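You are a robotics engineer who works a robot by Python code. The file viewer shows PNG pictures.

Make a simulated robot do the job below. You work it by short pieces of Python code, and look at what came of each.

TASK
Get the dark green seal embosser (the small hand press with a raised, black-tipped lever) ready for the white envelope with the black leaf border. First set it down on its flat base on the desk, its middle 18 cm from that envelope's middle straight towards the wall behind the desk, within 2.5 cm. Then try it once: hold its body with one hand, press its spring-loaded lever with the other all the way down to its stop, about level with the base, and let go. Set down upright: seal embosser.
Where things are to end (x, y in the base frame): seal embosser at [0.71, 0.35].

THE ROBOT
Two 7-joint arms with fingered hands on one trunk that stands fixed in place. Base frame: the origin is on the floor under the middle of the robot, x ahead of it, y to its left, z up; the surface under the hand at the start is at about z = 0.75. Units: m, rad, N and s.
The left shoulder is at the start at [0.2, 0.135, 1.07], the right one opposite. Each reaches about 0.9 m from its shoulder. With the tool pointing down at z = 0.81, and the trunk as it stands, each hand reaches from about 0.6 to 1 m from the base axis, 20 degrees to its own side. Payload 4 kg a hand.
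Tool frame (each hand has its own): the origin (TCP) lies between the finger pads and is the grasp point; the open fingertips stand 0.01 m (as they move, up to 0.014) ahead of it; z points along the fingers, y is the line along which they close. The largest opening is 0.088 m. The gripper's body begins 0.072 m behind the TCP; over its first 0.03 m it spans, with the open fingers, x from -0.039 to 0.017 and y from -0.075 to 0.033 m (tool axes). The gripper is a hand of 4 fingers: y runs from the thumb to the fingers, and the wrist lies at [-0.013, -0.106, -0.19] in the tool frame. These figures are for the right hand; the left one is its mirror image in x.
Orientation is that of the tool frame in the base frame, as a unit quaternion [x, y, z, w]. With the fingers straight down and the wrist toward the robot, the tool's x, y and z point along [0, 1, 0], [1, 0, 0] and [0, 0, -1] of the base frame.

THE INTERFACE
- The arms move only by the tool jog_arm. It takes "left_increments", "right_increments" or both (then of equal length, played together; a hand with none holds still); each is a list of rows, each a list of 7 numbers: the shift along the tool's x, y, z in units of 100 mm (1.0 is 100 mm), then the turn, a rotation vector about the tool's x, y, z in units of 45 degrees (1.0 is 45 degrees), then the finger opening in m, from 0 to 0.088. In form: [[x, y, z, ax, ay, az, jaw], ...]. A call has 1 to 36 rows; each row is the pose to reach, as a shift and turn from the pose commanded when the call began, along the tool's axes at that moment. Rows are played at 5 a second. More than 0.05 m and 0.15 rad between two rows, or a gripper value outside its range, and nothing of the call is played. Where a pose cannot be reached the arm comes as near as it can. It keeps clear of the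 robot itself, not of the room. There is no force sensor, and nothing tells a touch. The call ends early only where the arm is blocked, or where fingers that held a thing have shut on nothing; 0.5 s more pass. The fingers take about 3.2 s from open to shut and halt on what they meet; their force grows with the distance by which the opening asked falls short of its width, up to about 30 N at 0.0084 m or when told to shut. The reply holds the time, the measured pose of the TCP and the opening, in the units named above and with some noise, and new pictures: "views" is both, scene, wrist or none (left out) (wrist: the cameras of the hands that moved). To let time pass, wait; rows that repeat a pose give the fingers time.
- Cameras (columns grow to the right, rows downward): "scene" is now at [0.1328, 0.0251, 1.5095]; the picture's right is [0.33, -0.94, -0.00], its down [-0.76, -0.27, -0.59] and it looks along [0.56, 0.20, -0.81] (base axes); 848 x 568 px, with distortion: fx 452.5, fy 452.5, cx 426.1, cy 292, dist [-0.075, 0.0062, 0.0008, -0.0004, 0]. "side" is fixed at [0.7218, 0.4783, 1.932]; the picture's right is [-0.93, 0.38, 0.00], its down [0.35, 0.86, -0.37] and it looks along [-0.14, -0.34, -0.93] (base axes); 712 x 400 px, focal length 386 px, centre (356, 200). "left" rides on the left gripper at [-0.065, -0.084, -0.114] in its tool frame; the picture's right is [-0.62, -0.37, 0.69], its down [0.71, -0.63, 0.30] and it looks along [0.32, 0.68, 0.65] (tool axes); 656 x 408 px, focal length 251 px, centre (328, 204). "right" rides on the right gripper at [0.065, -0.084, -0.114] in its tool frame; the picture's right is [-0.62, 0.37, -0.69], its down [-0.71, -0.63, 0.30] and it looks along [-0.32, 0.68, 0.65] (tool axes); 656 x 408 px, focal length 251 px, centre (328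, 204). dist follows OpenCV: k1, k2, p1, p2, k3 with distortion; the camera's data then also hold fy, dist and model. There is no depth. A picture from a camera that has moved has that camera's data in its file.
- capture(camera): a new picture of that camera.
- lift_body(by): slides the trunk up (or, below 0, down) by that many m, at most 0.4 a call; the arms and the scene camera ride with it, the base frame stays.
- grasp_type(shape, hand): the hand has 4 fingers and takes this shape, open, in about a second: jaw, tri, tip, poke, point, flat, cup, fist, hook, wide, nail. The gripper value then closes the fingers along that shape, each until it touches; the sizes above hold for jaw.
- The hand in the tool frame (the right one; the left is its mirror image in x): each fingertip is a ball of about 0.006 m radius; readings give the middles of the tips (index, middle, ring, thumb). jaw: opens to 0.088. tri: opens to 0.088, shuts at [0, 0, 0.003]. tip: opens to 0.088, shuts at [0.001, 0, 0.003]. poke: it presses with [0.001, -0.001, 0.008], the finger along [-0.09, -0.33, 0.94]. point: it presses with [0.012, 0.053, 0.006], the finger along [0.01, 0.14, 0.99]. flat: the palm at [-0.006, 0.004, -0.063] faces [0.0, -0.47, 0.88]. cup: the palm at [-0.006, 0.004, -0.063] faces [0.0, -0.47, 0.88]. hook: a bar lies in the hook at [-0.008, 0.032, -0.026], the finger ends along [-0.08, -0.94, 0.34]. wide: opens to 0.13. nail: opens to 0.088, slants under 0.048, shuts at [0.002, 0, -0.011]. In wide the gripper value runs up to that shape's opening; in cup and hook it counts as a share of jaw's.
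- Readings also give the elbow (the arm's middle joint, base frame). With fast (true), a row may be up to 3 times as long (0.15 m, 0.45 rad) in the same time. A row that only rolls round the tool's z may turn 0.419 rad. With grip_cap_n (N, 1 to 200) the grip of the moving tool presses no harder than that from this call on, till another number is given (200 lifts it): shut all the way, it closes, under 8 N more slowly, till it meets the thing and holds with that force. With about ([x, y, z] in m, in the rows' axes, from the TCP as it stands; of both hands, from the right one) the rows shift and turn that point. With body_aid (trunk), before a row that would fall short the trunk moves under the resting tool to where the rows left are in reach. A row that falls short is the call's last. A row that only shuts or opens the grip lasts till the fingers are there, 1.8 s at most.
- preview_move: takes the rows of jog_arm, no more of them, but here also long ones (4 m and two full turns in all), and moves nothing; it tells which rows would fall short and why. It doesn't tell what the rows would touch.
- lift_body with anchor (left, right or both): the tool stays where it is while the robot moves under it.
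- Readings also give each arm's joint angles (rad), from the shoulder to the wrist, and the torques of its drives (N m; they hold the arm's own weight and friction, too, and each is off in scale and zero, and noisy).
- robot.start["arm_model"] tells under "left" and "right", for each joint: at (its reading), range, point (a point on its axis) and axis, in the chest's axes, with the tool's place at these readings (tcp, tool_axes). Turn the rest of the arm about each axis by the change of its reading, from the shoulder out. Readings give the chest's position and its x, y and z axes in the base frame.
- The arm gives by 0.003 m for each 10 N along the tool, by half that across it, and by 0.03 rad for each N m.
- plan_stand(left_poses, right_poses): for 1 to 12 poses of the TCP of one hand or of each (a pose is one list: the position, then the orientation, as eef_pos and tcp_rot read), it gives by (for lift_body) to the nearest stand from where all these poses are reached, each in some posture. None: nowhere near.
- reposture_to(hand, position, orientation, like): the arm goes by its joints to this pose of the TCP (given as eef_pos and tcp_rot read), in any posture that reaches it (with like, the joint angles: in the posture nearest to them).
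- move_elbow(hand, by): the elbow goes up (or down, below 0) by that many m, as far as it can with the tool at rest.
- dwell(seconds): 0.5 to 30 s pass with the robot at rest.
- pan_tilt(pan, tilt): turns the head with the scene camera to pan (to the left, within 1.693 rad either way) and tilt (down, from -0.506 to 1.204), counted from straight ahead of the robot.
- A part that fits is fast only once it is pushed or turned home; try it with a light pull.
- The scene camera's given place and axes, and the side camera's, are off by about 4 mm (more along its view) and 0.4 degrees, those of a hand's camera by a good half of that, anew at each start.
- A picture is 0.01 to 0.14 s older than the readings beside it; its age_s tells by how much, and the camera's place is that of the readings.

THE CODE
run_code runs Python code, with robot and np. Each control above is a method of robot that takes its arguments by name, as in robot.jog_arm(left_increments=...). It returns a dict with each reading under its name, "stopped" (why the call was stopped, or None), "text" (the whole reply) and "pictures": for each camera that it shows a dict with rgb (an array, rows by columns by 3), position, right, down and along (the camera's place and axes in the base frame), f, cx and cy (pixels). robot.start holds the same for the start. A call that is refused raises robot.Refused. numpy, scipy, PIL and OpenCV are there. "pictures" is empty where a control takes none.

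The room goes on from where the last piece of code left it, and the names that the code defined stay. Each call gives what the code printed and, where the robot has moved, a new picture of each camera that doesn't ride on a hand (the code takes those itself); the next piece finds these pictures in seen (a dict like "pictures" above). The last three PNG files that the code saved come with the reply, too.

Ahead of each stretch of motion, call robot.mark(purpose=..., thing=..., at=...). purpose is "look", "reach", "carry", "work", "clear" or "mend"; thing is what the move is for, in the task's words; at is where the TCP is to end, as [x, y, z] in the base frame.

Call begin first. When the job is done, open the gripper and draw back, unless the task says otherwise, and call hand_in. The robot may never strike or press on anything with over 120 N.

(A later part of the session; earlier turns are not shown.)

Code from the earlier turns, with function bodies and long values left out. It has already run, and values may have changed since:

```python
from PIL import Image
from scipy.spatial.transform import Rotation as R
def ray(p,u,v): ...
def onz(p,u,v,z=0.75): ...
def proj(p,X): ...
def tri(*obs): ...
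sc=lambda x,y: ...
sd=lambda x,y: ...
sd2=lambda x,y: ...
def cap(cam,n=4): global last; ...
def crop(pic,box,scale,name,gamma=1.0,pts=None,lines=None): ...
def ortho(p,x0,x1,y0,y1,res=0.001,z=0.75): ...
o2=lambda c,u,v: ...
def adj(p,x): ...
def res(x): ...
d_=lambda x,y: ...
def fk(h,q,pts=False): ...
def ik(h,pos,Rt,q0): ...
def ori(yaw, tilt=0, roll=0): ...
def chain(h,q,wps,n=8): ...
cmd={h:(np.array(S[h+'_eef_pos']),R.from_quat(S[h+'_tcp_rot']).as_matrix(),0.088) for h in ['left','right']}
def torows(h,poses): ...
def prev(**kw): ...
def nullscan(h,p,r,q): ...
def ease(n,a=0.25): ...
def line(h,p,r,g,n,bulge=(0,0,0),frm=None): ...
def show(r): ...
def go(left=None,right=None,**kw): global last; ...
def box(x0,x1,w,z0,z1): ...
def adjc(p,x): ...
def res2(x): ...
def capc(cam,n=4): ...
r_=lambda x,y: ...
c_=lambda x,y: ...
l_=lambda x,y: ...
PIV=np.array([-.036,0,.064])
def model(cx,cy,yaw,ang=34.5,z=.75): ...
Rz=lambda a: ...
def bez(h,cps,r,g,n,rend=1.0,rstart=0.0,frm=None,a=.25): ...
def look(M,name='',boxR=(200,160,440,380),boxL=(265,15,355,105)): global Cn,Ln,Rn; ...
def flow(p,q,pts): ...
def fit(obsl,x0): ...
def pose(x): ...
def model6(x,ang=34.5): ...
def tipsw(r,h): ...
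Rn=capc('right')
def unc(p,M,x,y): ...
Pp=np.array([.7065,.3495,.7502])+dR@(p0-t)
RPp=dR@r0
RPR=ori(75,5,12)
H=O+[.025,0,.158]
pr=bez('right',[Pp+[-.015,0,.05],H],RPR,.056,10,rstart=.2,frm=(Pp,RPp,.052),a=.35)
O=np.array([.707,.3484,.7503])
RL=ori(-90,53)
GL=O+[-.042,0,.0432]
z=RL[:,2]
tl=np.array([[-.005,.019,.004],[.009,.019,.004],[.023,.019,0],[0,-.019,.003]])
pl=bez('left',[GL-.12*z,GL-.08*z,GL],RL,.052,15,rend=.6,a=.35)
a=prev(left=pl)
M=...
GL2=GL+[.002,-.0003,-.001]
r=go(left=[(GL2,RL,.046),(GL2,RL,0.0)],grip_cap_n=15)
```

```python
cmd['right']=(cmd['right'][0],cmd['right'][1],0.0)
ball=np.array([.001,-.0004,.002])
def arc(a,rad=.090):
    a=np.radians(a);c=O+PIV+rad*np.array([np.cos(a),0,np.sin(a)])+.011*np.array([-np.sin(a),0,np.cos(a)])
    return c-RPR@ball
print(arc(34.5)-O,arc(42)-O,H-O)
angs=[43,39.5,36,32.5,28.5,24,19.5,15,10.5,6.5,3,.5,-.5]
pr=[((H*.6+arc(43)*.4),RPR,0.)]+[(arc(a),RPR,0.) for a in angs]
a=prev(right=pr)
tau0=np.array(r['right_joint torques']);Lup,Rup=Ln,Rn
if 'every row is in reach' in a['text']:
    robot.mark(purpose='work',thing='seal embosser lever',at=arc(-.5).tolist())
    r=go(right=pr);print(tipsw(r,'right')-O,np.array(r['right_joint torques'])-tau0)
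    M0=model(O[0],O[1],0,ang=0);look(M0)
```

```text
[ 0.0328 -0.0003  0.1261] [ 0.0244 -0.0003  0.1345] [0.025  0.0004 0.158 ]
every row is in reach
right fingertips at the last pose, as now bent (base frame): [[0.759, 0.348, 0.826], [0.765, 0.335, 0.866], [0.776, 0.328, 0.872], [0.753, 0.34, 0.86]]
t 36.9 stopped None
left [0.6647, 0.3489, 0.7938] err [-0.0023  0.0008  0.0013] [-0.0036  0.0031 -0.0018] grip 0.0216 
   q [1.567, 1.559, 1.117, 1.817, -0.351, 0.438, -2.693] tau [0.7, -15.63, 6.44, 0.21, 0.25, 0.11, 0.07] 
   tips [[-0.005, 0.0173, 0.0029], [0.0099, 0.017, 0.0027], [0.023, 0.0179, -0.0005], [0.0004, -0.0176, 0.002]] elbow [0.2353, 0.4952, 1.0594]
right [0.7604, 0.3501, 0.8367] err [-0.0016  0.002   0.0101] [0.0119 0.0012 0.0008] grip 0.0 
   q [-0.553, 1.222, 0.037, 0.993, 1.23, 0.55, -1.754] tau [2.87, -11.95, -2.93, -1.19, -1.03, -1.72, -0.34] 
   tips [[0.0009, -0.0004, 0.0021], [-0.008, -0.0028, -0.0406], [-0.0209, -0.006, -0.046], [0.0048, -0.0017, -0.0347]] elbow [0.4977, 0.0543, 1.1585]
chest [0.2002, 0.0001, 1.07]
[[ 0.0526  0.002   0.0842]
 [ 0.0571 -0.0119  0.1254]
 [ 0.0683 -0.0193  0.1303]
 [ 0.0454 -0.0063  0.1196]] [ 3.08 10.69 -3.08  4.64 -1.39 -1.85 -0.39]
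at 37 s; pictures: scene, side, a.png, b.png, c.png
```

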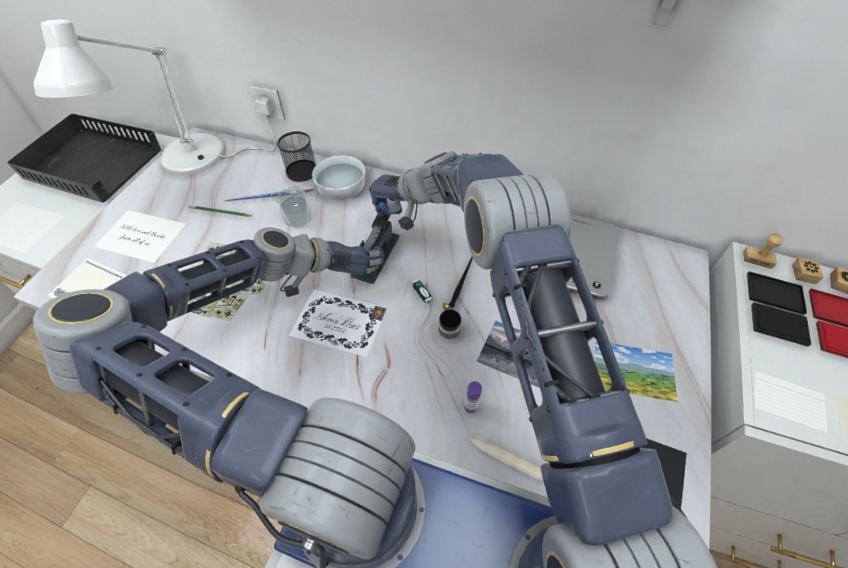

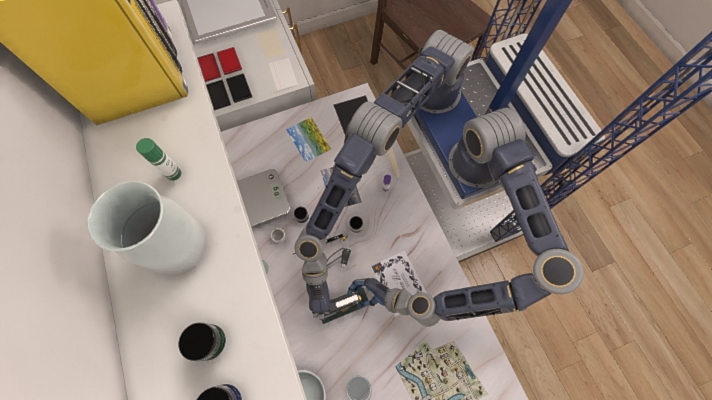

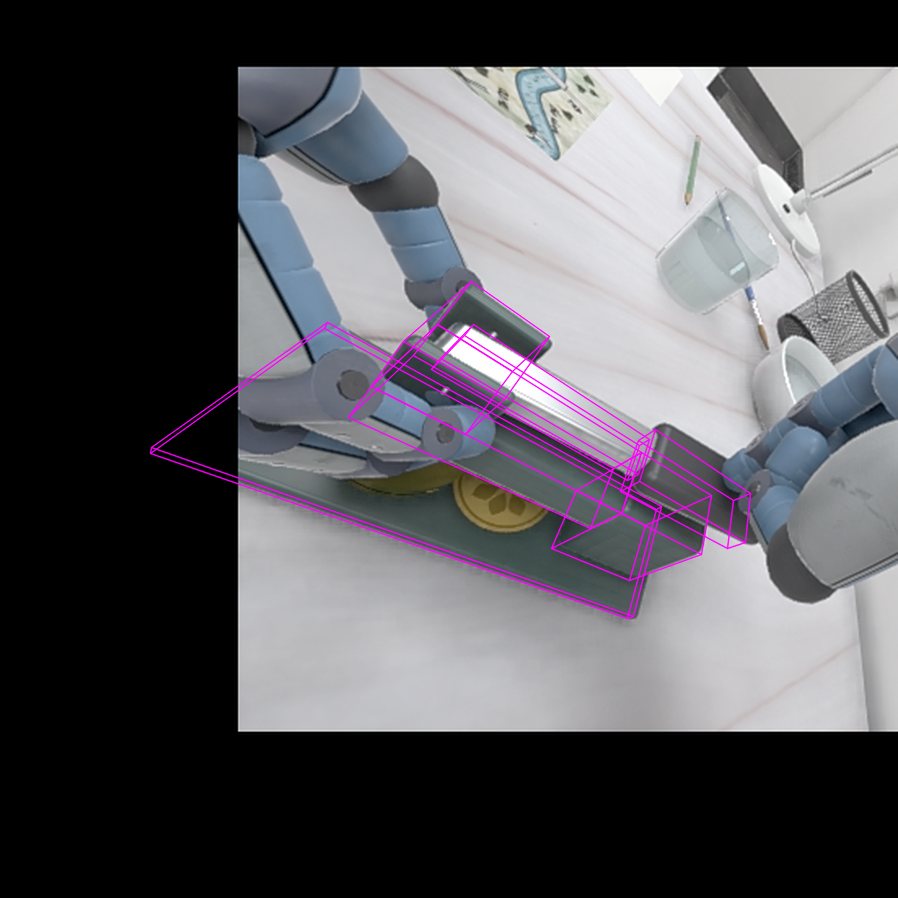

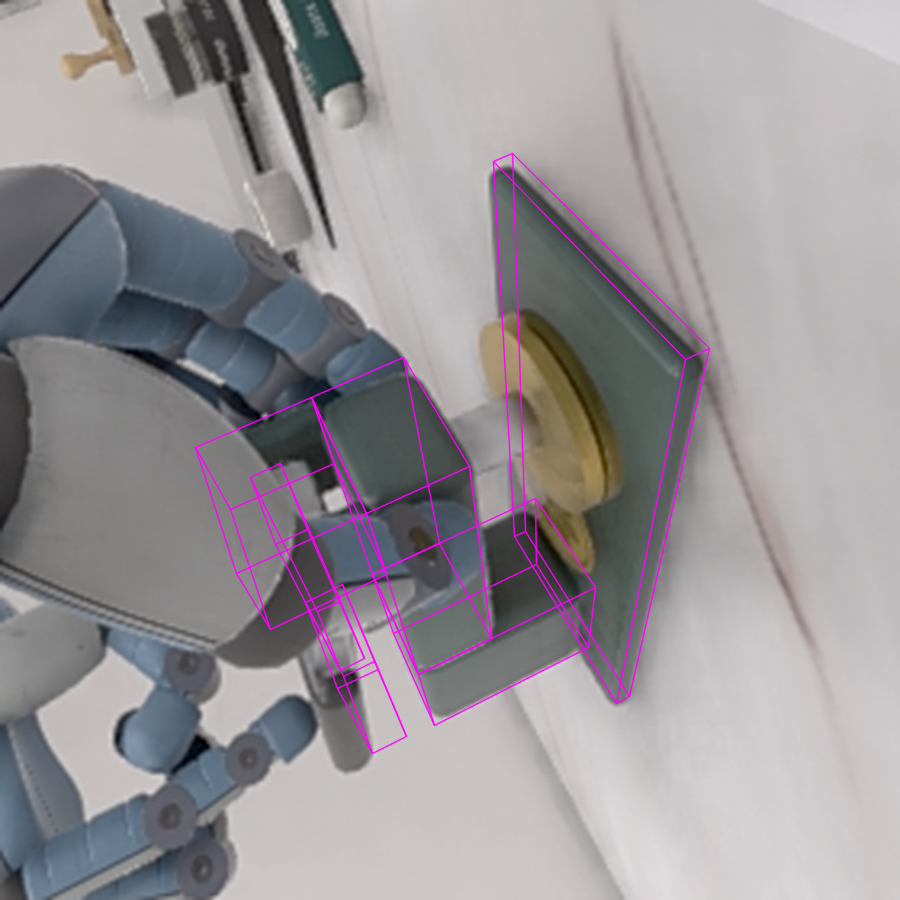

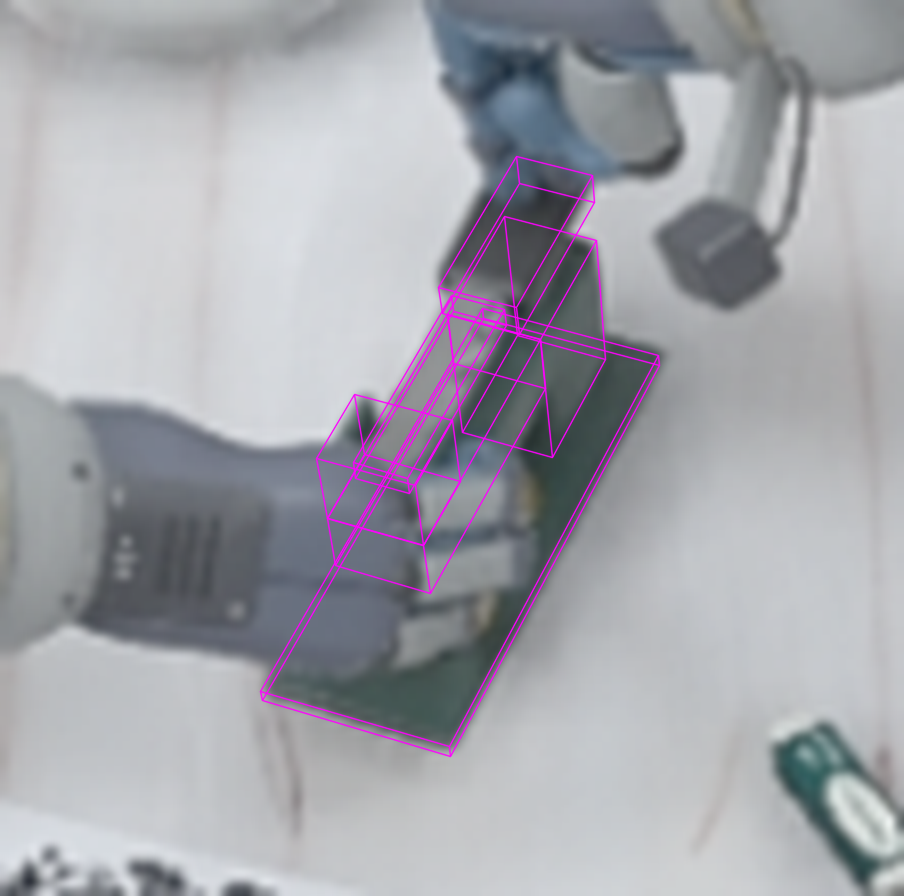

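```python
P1=cmd['right'][0].copy();P2=P1+[.0015,-.0015,-.015]
robot.mark(purpose='work',thing='seal embosser lever',at=P2.tolist())
r=go(right=line('right',P2,RPR,0.,5));print(tipsw(r,'right')-O,np.array(r['right_joint torques'])-tau0)
M0=model(O[0]+.001,O[1],0,ang=0);look(M0);Lp2=Ln
```

```text
t 38.4 stopped None
left [0.6647, 0.3489, 0.7938] err [-0.0023  0.0008  0.0013] [-0.0036  0.0031 -0.0018] grip 0.0218 
   q [1.566, 1.559, 1.117, 1.815, -0.351, 0.438, -2.693] tau [0.75, -15.67, 6.46, 0.49, 0.26, 0.34, 0.07] 
   tips [[-0.005, 0.0173, 0.0029], [0.0099, 0.017, 0.0027], [0.023, 0.0179, -0.0005], [0.0004, -0.0176, 0.002]] elbow [0.2353, 0.4952, 1.0594]
right [0.7611, 0.3491, 0.8278] err [-0.0024  0.0025  0.0162] [ 0.0195 -0.002   0.0028] grip 0.0 
   q [-0.545, 1.244, 0.051, 0.977, 1.237, 0.545, -1.775] tau [1.44, -6.82, -2.66, 1.17, -1.38, -1.75, -0.37] 
   tips [[0.002, 0.0004, 0.0012], [-0.008, -0.0028, -0.0406], [-0.0209, -0.006, -0.046], [0.0048, -0.0017, -0.0347]] elbow [0.5013, 0.0485, 1.1517]
chest [0.2, -0.0001, 1.0701]
[[ 0.0524  0.0019  0.0764]
 [ 0.0577 -0.0132  0.1164]
 [ 0.0689 -0.0206  0.1212]
 [ 0.046  -0.0076  0.1106]] [ 1.65 15.82 -2.81  7.   -1.74 -1.88 -0.42]
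at 38 s; pictures: scene, side, a.png, b.png, c.png
```

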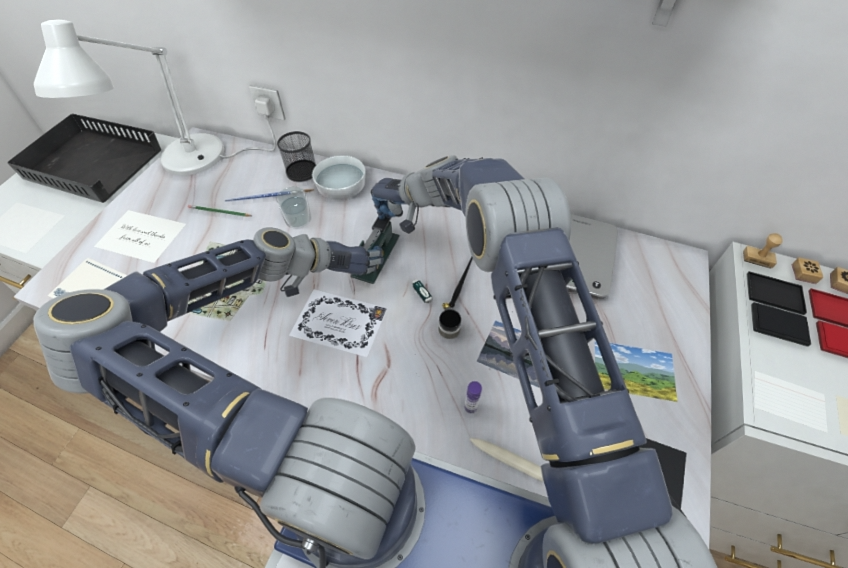

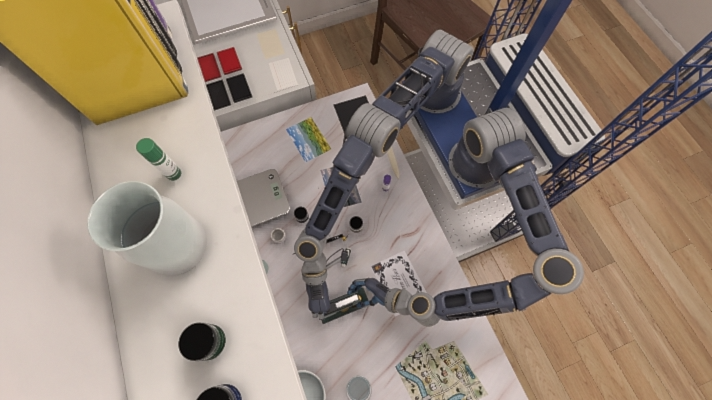

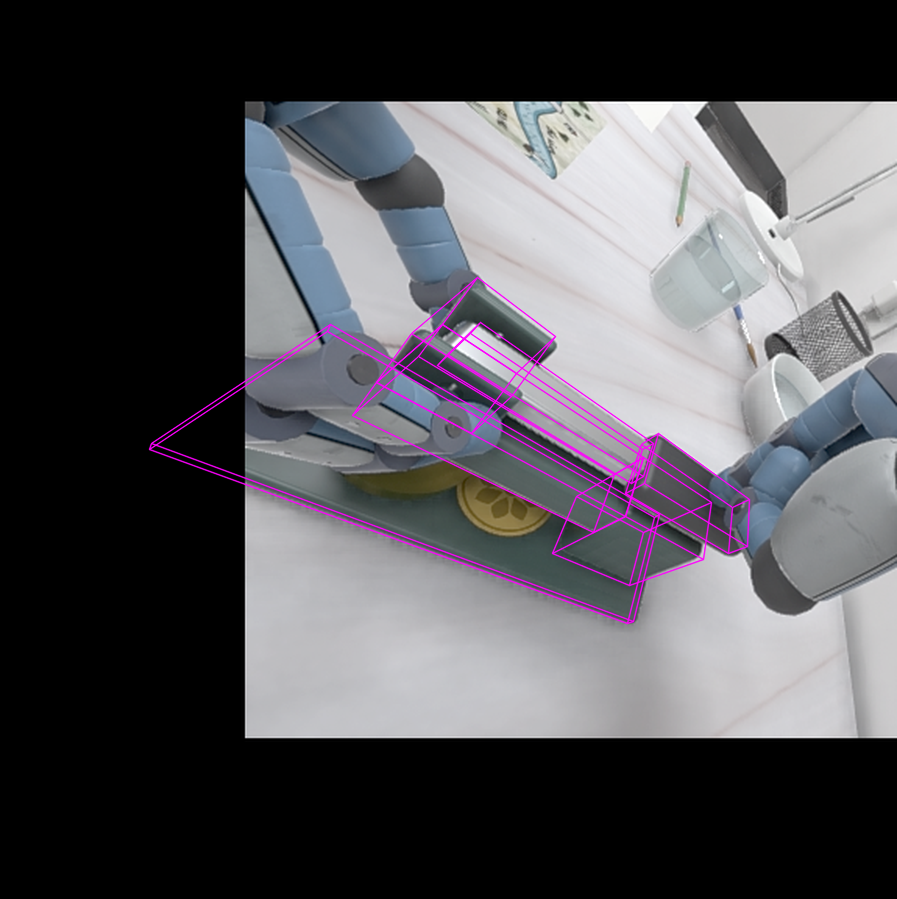

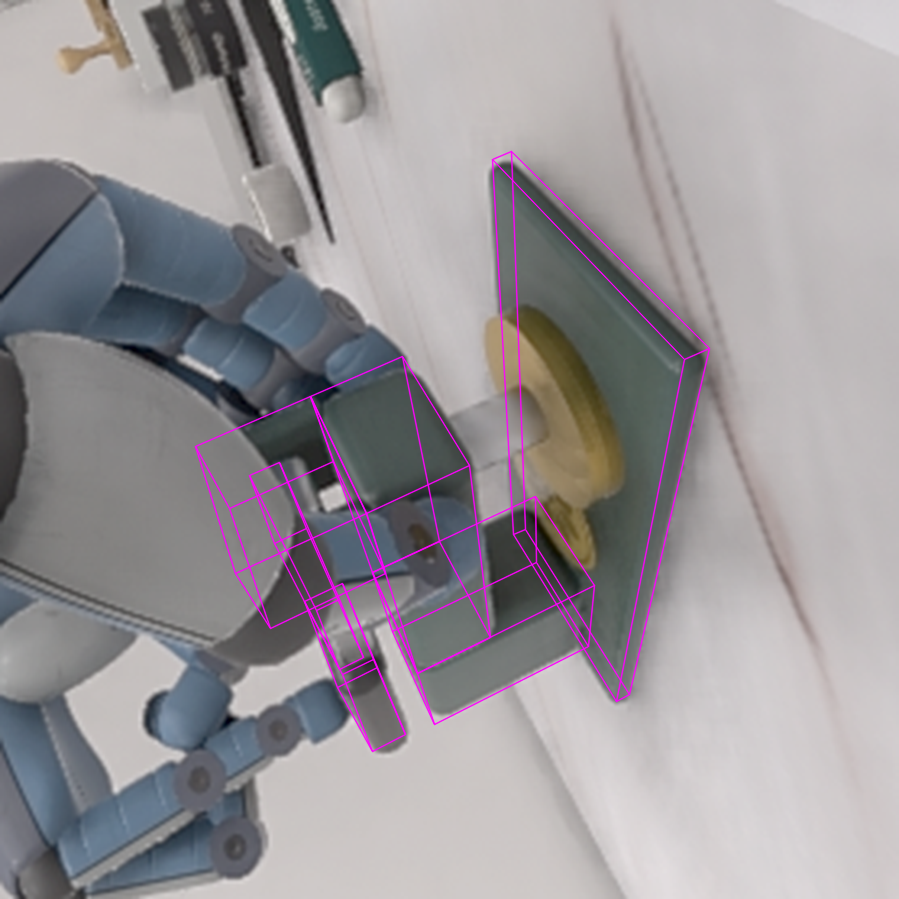

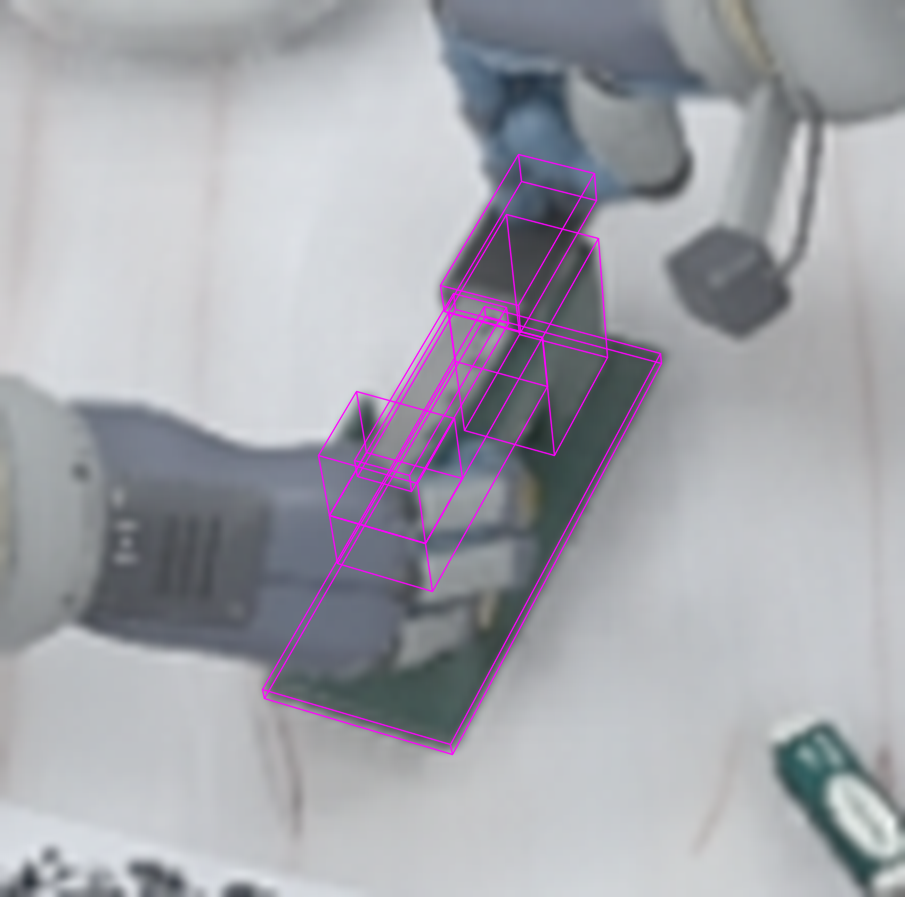

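```python
P3=P2+[0,-.0005,-.004]
r=go(right=line('right',P3,RPR,0.,2));print(tipsw(r,'right')-O,np.array(r['right_joint torques'])-tau0)
Lp3=capc('left')
uv=proj(Lp2,[O+PIV+[.105,.011,0],O+PIV+[.06,.011,-.004],O+[.066,.012,.05]]);print(uv,flow(Lp2,Lp3,uv))
u,v=uv[0].astype(int)
crop(Lp2,(u-50,v-140,u+100,v+20),5,'a.png',.7);crop(Lp3,(u-50,v-140,u+100,v+20),5,'b.png',.7)
```

```text
t 39.3 stopped None
left [0.6647, 0.3489, 0.7939] err [-0.0023  0.0008  0.0014] [-0.0018  0.0031 -0.0009] grip 0.0217 
   q [1.566, 1.559, 1.117, 1.815, -0.351, 0.438, -2.693] tau [0.67, -15.15, 6.67, 0.51, 0.3, 0.43, 0.04] 
   tips [[-0.005, 0.0173, 0.0029], [0.0099, 0.017, 0.0027], [0.023, 0.0179, -0.0005], [0.0004, -0.0176, 0.002]] elbow [0.2353, 0.4952, 1.0594]
right [0.7624, 0.3493, 0.8263] err [-0.0011  0.0032  0.0187] [ 0.0232 -0.0063  0.0003] grip 0.0 
   q [-0.539, 1.25, 0.056, 0.974, 1.239, 0.545, -1.782] tau [2.02, -1.59, -3.84, 4.03, -2.09, -2.3, -0.47] 
   tips [[0.0025, -0.0011, 0.0017], [-0.008, -0.0028, -0.0406], [-0.0209, -0.006, -0.046], [0.0046, -0.0032, -0.0331]] elbow [0.5032, 0.0473, 1.1485]
chest [0.1998, -0.0002, 1.0702]
[[ 0.0529  0.0009  0.074 ]
 [ 0.0588 -0.0131  0.1149]
 [ 0.07   -0.0206  0.1197]
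 [ 0.0472 -0.0086  0.1071]] [ 2.23 21.05 -3.99  9.86 -2.45 -2.43 -0.52]
[[340.6063 338.7291]
 [336.9899 318.6208]
 [355.3684 331.4478]] [[ 0.0889 -0.0279]
 [ 0.0544  0.1168]
 [ 0.1295 -0.0512]]
at 39 s; pictures: scene, side, a.png, b.png
```

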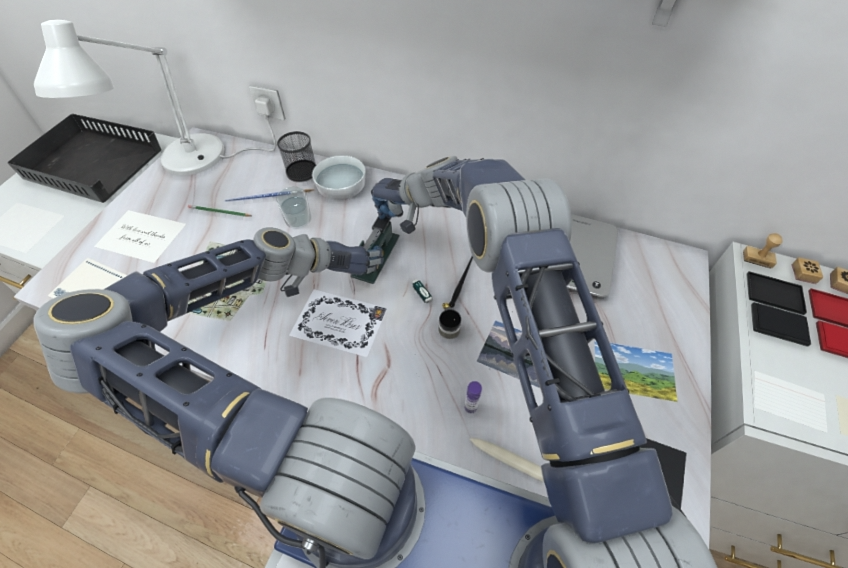

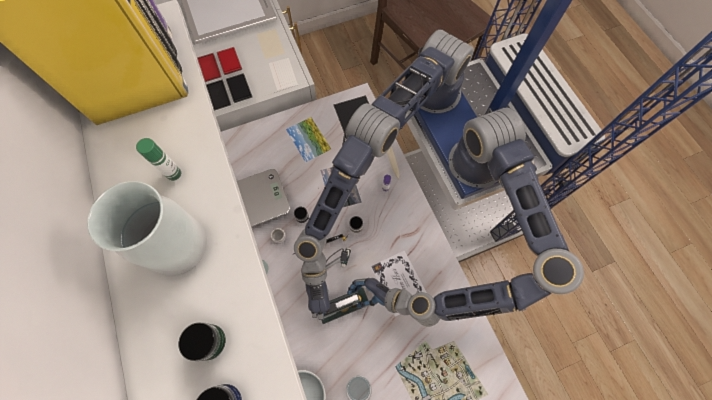

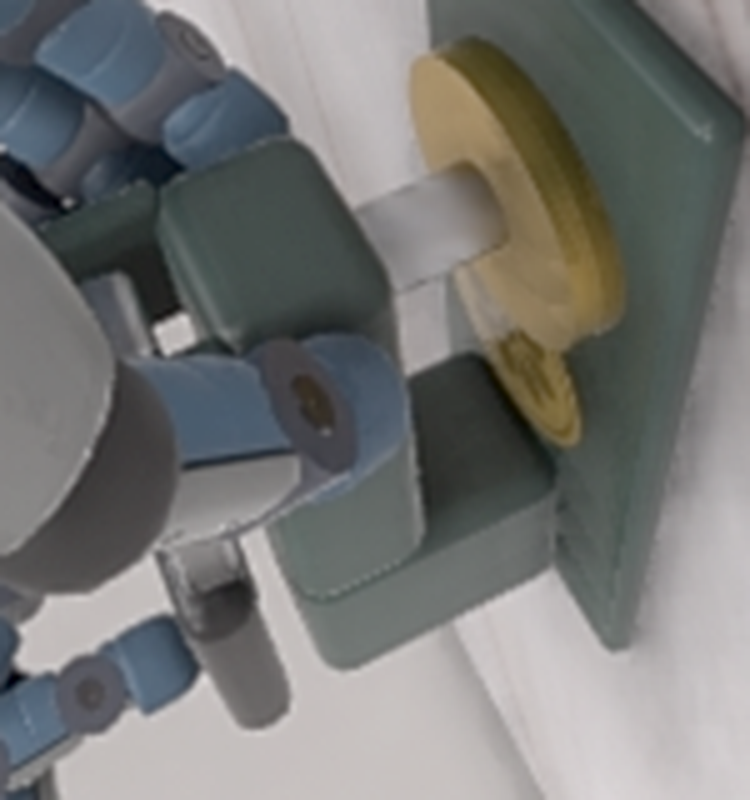

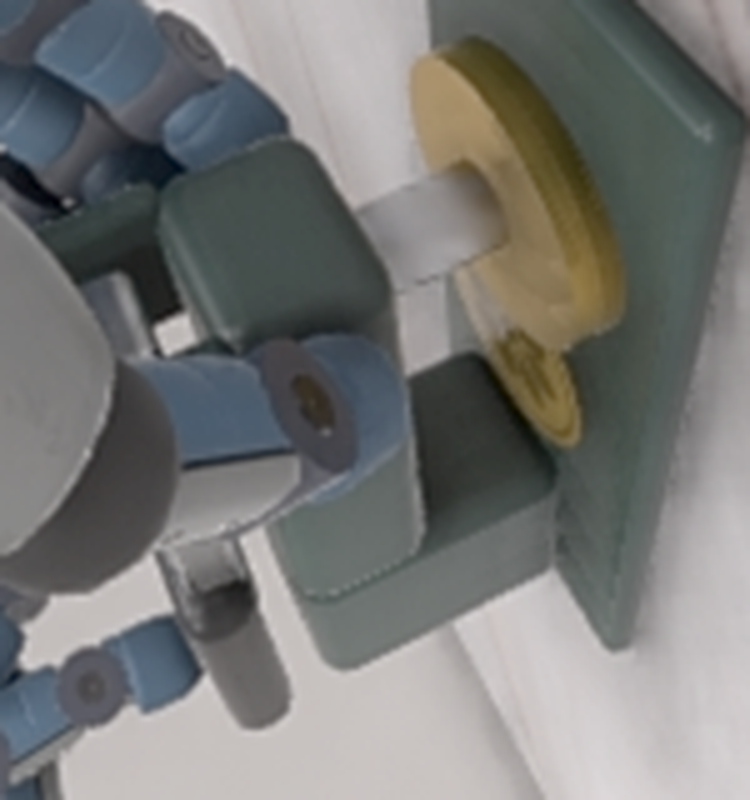

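```python
HE=np.array([.675,.25,.97])
pr=[(P3+[0,.0003,.004],RPR,0.),(P3+[-.0005,.001,.012],RPR,0.)]+[(arc(a),RPR,0.) for a in [1.5,8,15,22,29,36,44]]
A=arc(44)
B=[A,A+[-.02,0,.035],HE]
pr+=[((1-t)**2*B[0]+2*t*(1-t)*B[1]+t*t*B[2],RPR,0.) for t in [.19,.39,.58,.75,.88,.965,1]]
a=prev(right=pr)
if 'every row is in reach' in a['text']:
    robot.mark(purpose='clear',thing='seal embosser lever',at=HE.tolist())
    r=go(right=pr)
    M=model(O[0]+.001,O[1],0);look(M)
```

```text
every row is in reach
right fingertips at the last pose, as now bent (base frame): [[0.672, 0.25, 0.969], [0.678, 0.237, 1.01], [0.689, 0.23, 1.015], [0.666, 0.241, 1.004]]
t 43.0 stopped None
left [0.6647, 0.349, 0.7939] err [-0.0023  0.0009  0.0014] [-0.0009  0.0031 -0.0027] grip 0.0215 
   q [1.567, 1.555, 1.119, 1.819, -0.351, 0.438, -2.693] tau [0.77, -15.78, 6.96, 0.34, 0.33, 0.07, 0.08] 
   tips [[-0.005, 0.0173, 0.0029], [0.0086, 0.0166, 0.0026], [0.0246, 0.018, -0.0002], [-0.0003, -0.0177, 0.0025]] elbow [0.2358, 0.4958, 1.0607]
right [0.6725, 0.25, 0.9704] err [-0.0025  0.      0.0004] [ 0.0036 -0.0015 -0.0018] grip 0.0 
   q [-0.429, 0.663, 0.098, 1.693, 1.391, 0.534, -2.016] tau [-0.4, -17.57, 0.44, -5.65, 0.23, 0.4, 0.09] 
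   tips [[0.0025, -0.0011, 0.0017], [-0.008, -0.0028, -0.0406], [-0.0209, -0.006, -0.046], [0.0046, -0.0032, -0.0331]] elbow [0.4251, -0.025, 1.331]
chest [0.2023, 0.0014, 1.0698]
at 43 s; pictures: scene, side, a.png, b.png, c.png
```

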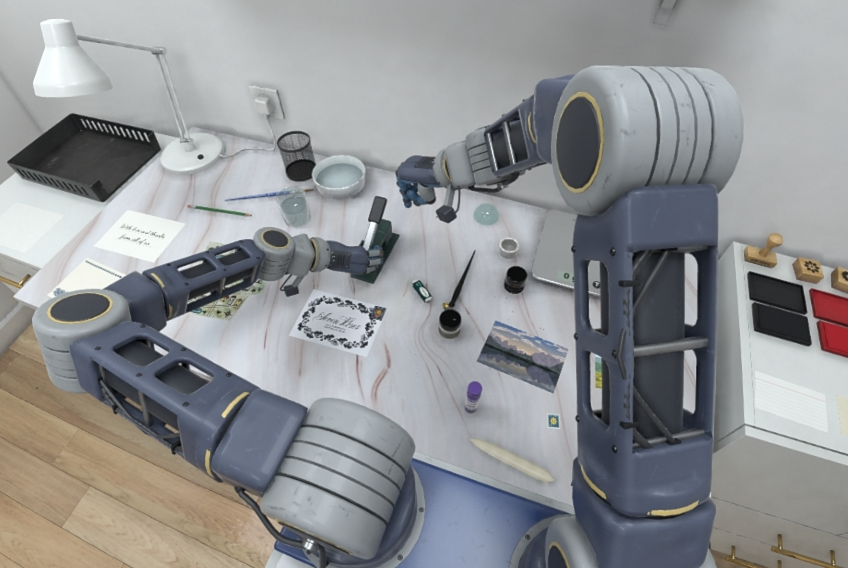

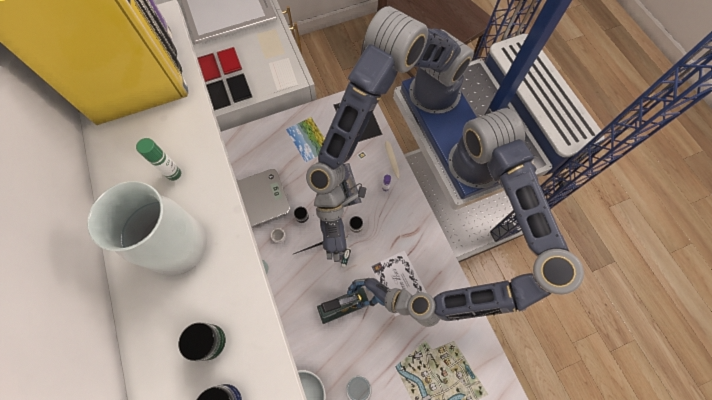

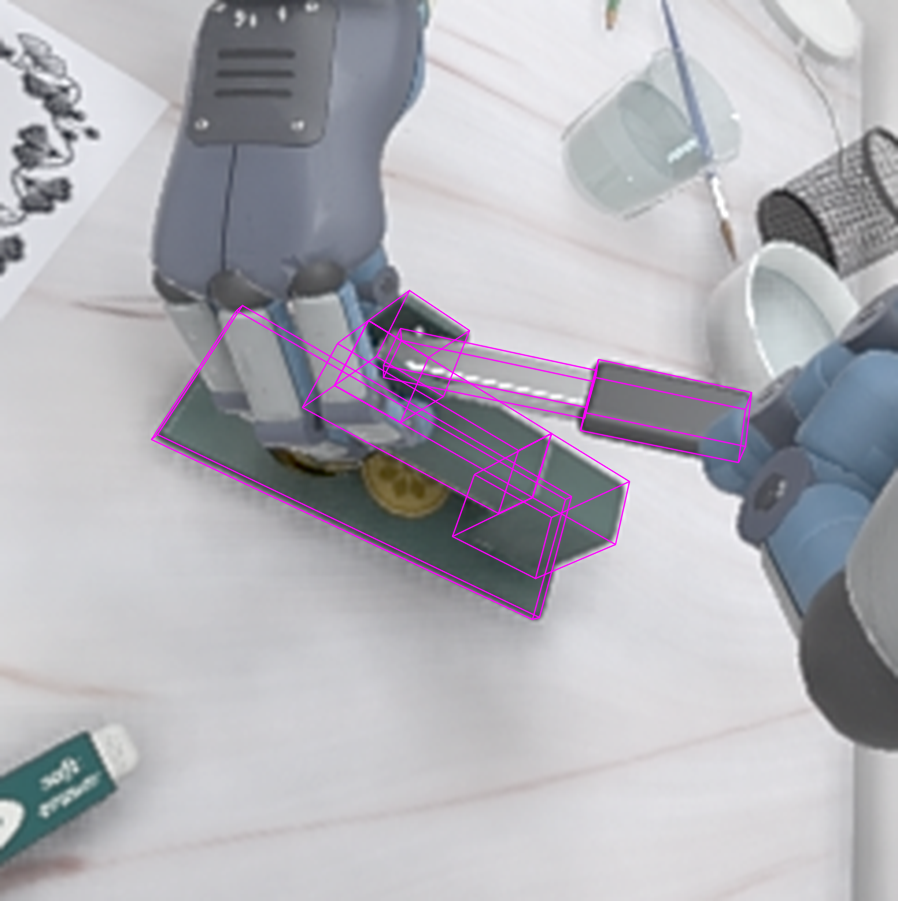

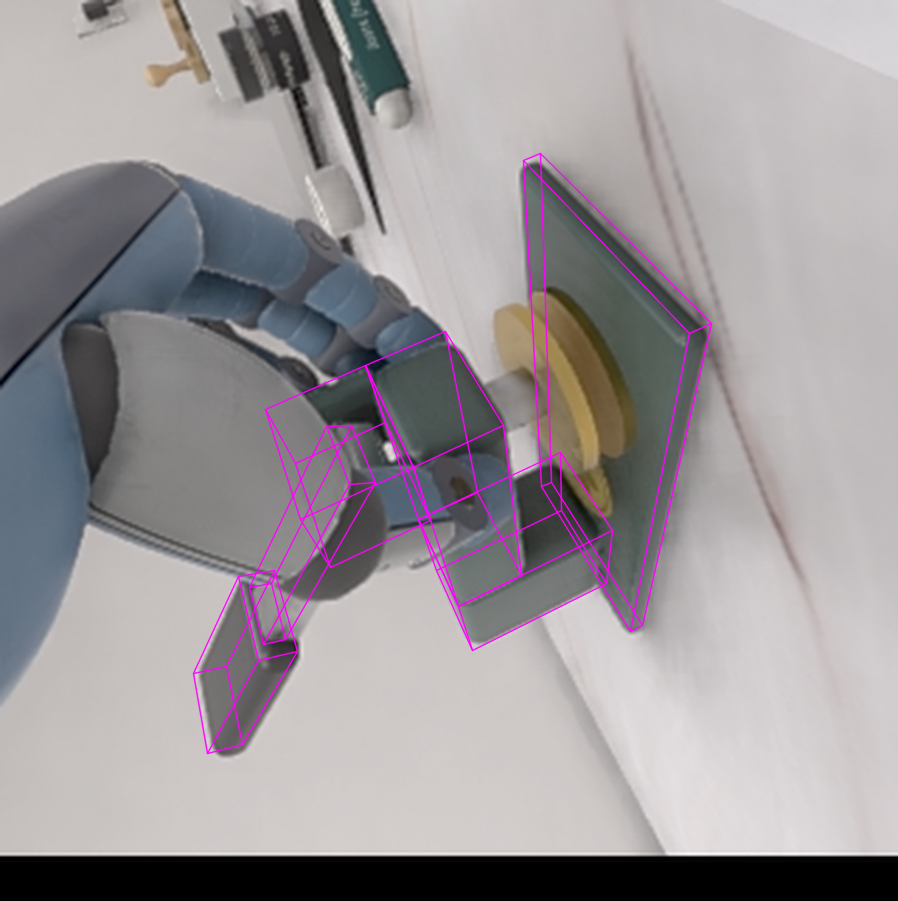

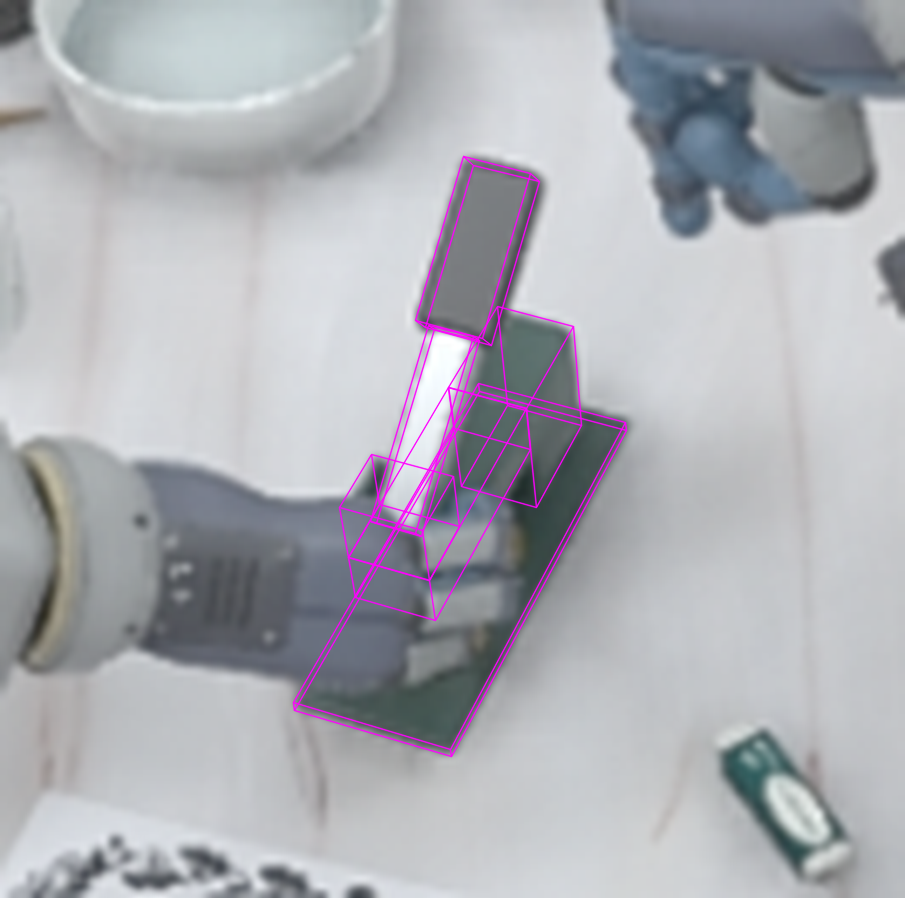

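```python
z=RL[:,2];LE=np.array([.58,.45,.93])
pl=[(GL2,RL,.048)]+bez('left',[GL2-.07*z,GL2-.11*z,LE],ori(-82,42),.088,11,rstart=.1,frm=(GL2,RL,.048),a=.35)
a=prev(left=pl)
if 'every row is in reach' in a['text']:
    robot.mark(purpose='clear',thing='seal embosser',at=LE.tolist())
    r=go(left=pl)
    r=robot.grasp_type(shape='jaw',hand='right')
    look(M)
    Image.fromarray(ortho(Cn,0.3,1.05,-0.45,0.85,z=.751)).save('a.png')
    print('embosser minus envelope',np.array([O[0]+.001,O[1]])-[.5252,.3487])
```

```text
every row is in reach
left fingertips at the last pose, as now bent (base frame): [[0.579, 0.433, 0.927], [0.589, 0.435, 0.936], [0.598, 0.436, 0.949], [0.577, 0.468, 0.927]]
t 46.6 stopped None
left [0.5786, 0.451, 0.9309] err [-0.0014  0.001   0.0009] [-0.0029 -0.0015 -0.0035] grip 0.0814 
   q [1.805, 1.25, 1.257, 1.763, -0.175, 0.852, -2.468] tau [-0.06, -15.83, 7.03, -1.62, 0.51, 0.03, -0.01] 
   tips [[-0.0052, 0.0492, 0.0016], [0.0093, 0.0497, 0.0025], [0.0239, 0.0502, -0.0008], [-0.0004, -0.0502, 0.0011]] elbow [0.1524, 0.48, 1.1716]
right [0.6727, 0.2503, 0.9701] err [-0.0023  0.0003  0.0001] [ 0.0058  0.0002 -0.0016] grip 0.0 
   q [-0.429, 0.665, 0.098, 1.691, 1.389, 0.536, -2.012] tau [-0.23, -18.37, 0.45, -5.62, 0.34, 0.34, 0.05] 
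   tips [[0.0025, -0.0011, 0.0017], [-0.008, -0.0028, -0.0406], [-0.0209, -0.006, -0.046], [0.0046, -0.0032, -0.0331]] elbow [0.4268, -0.0285, 1.3322]
chest [0.2022, 0.0015, 1.0698]
embosser minus envelope [ 0.1828 -0.0003]
at 49 s; pictures: scene, side, b.png, c.png, a.png
```

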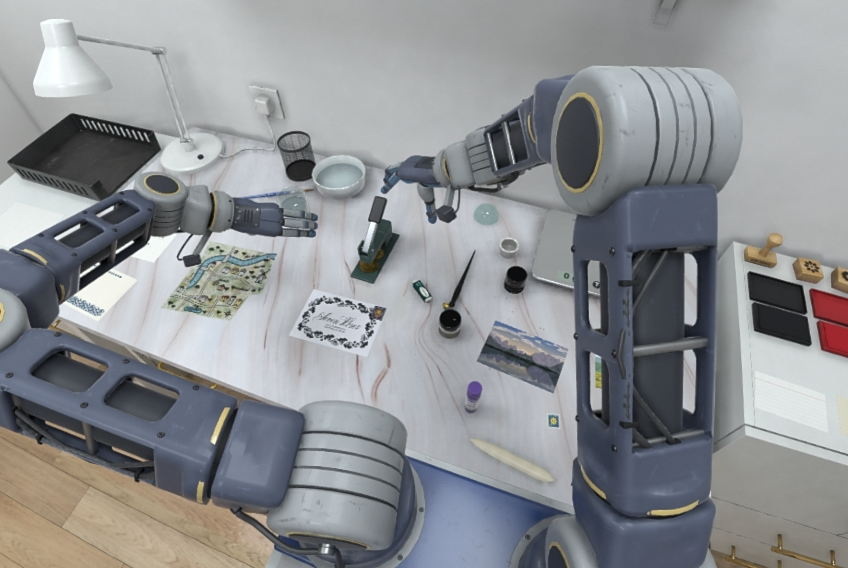

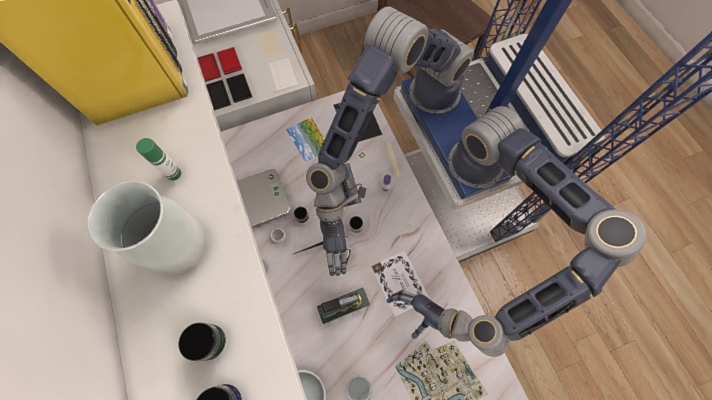

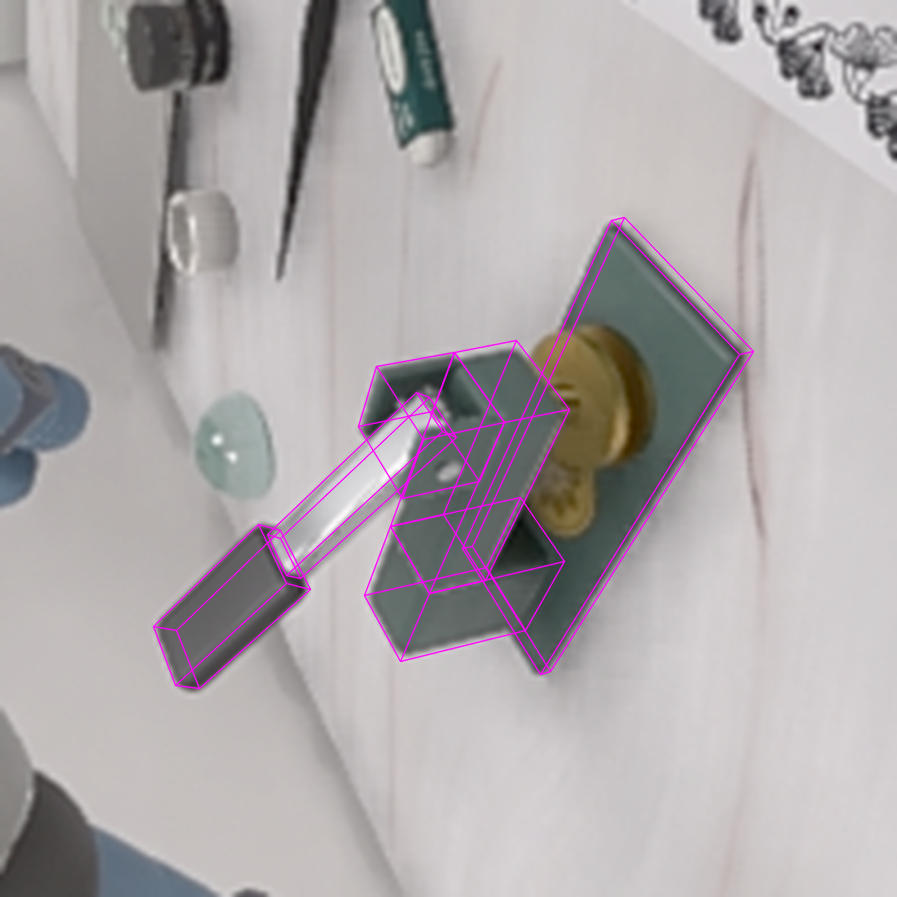

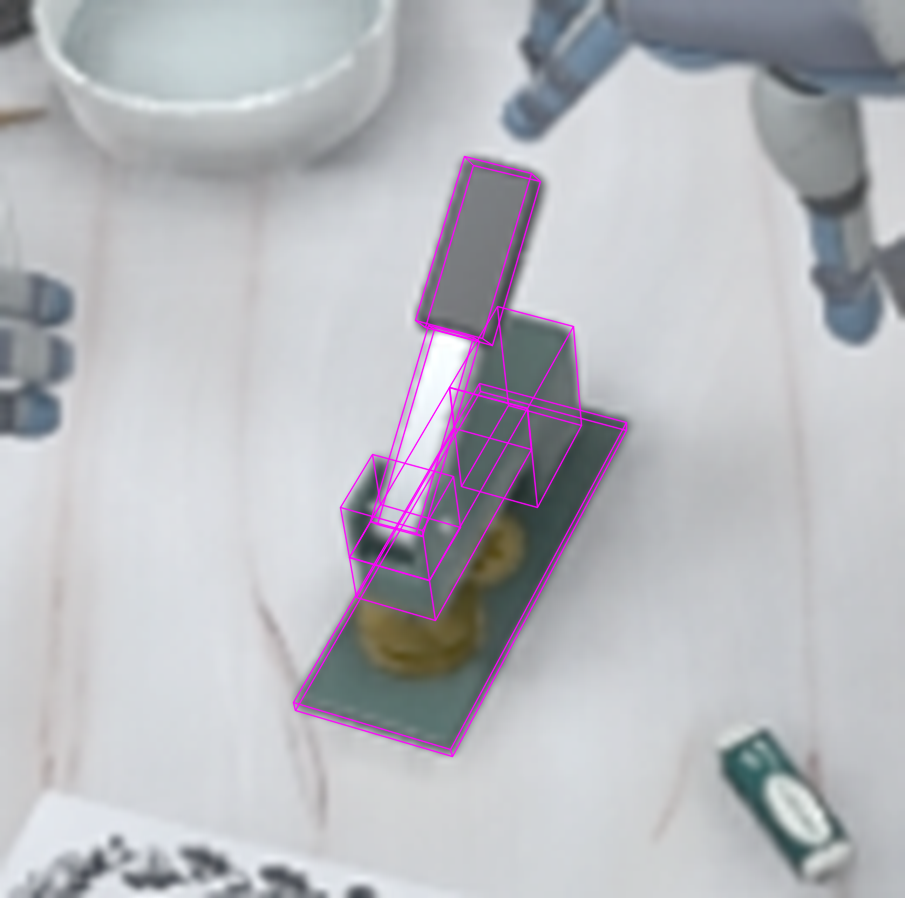

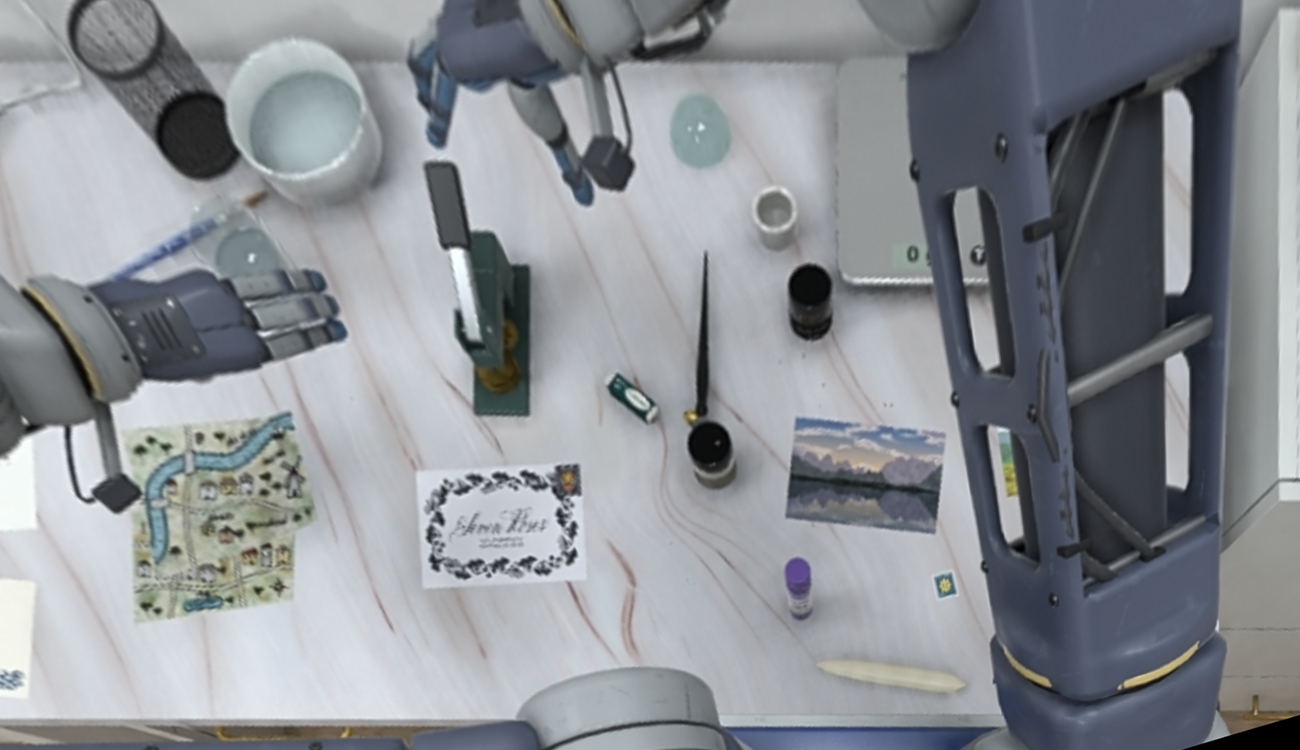

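Request:
hand_in()

```text
Handed in.
```

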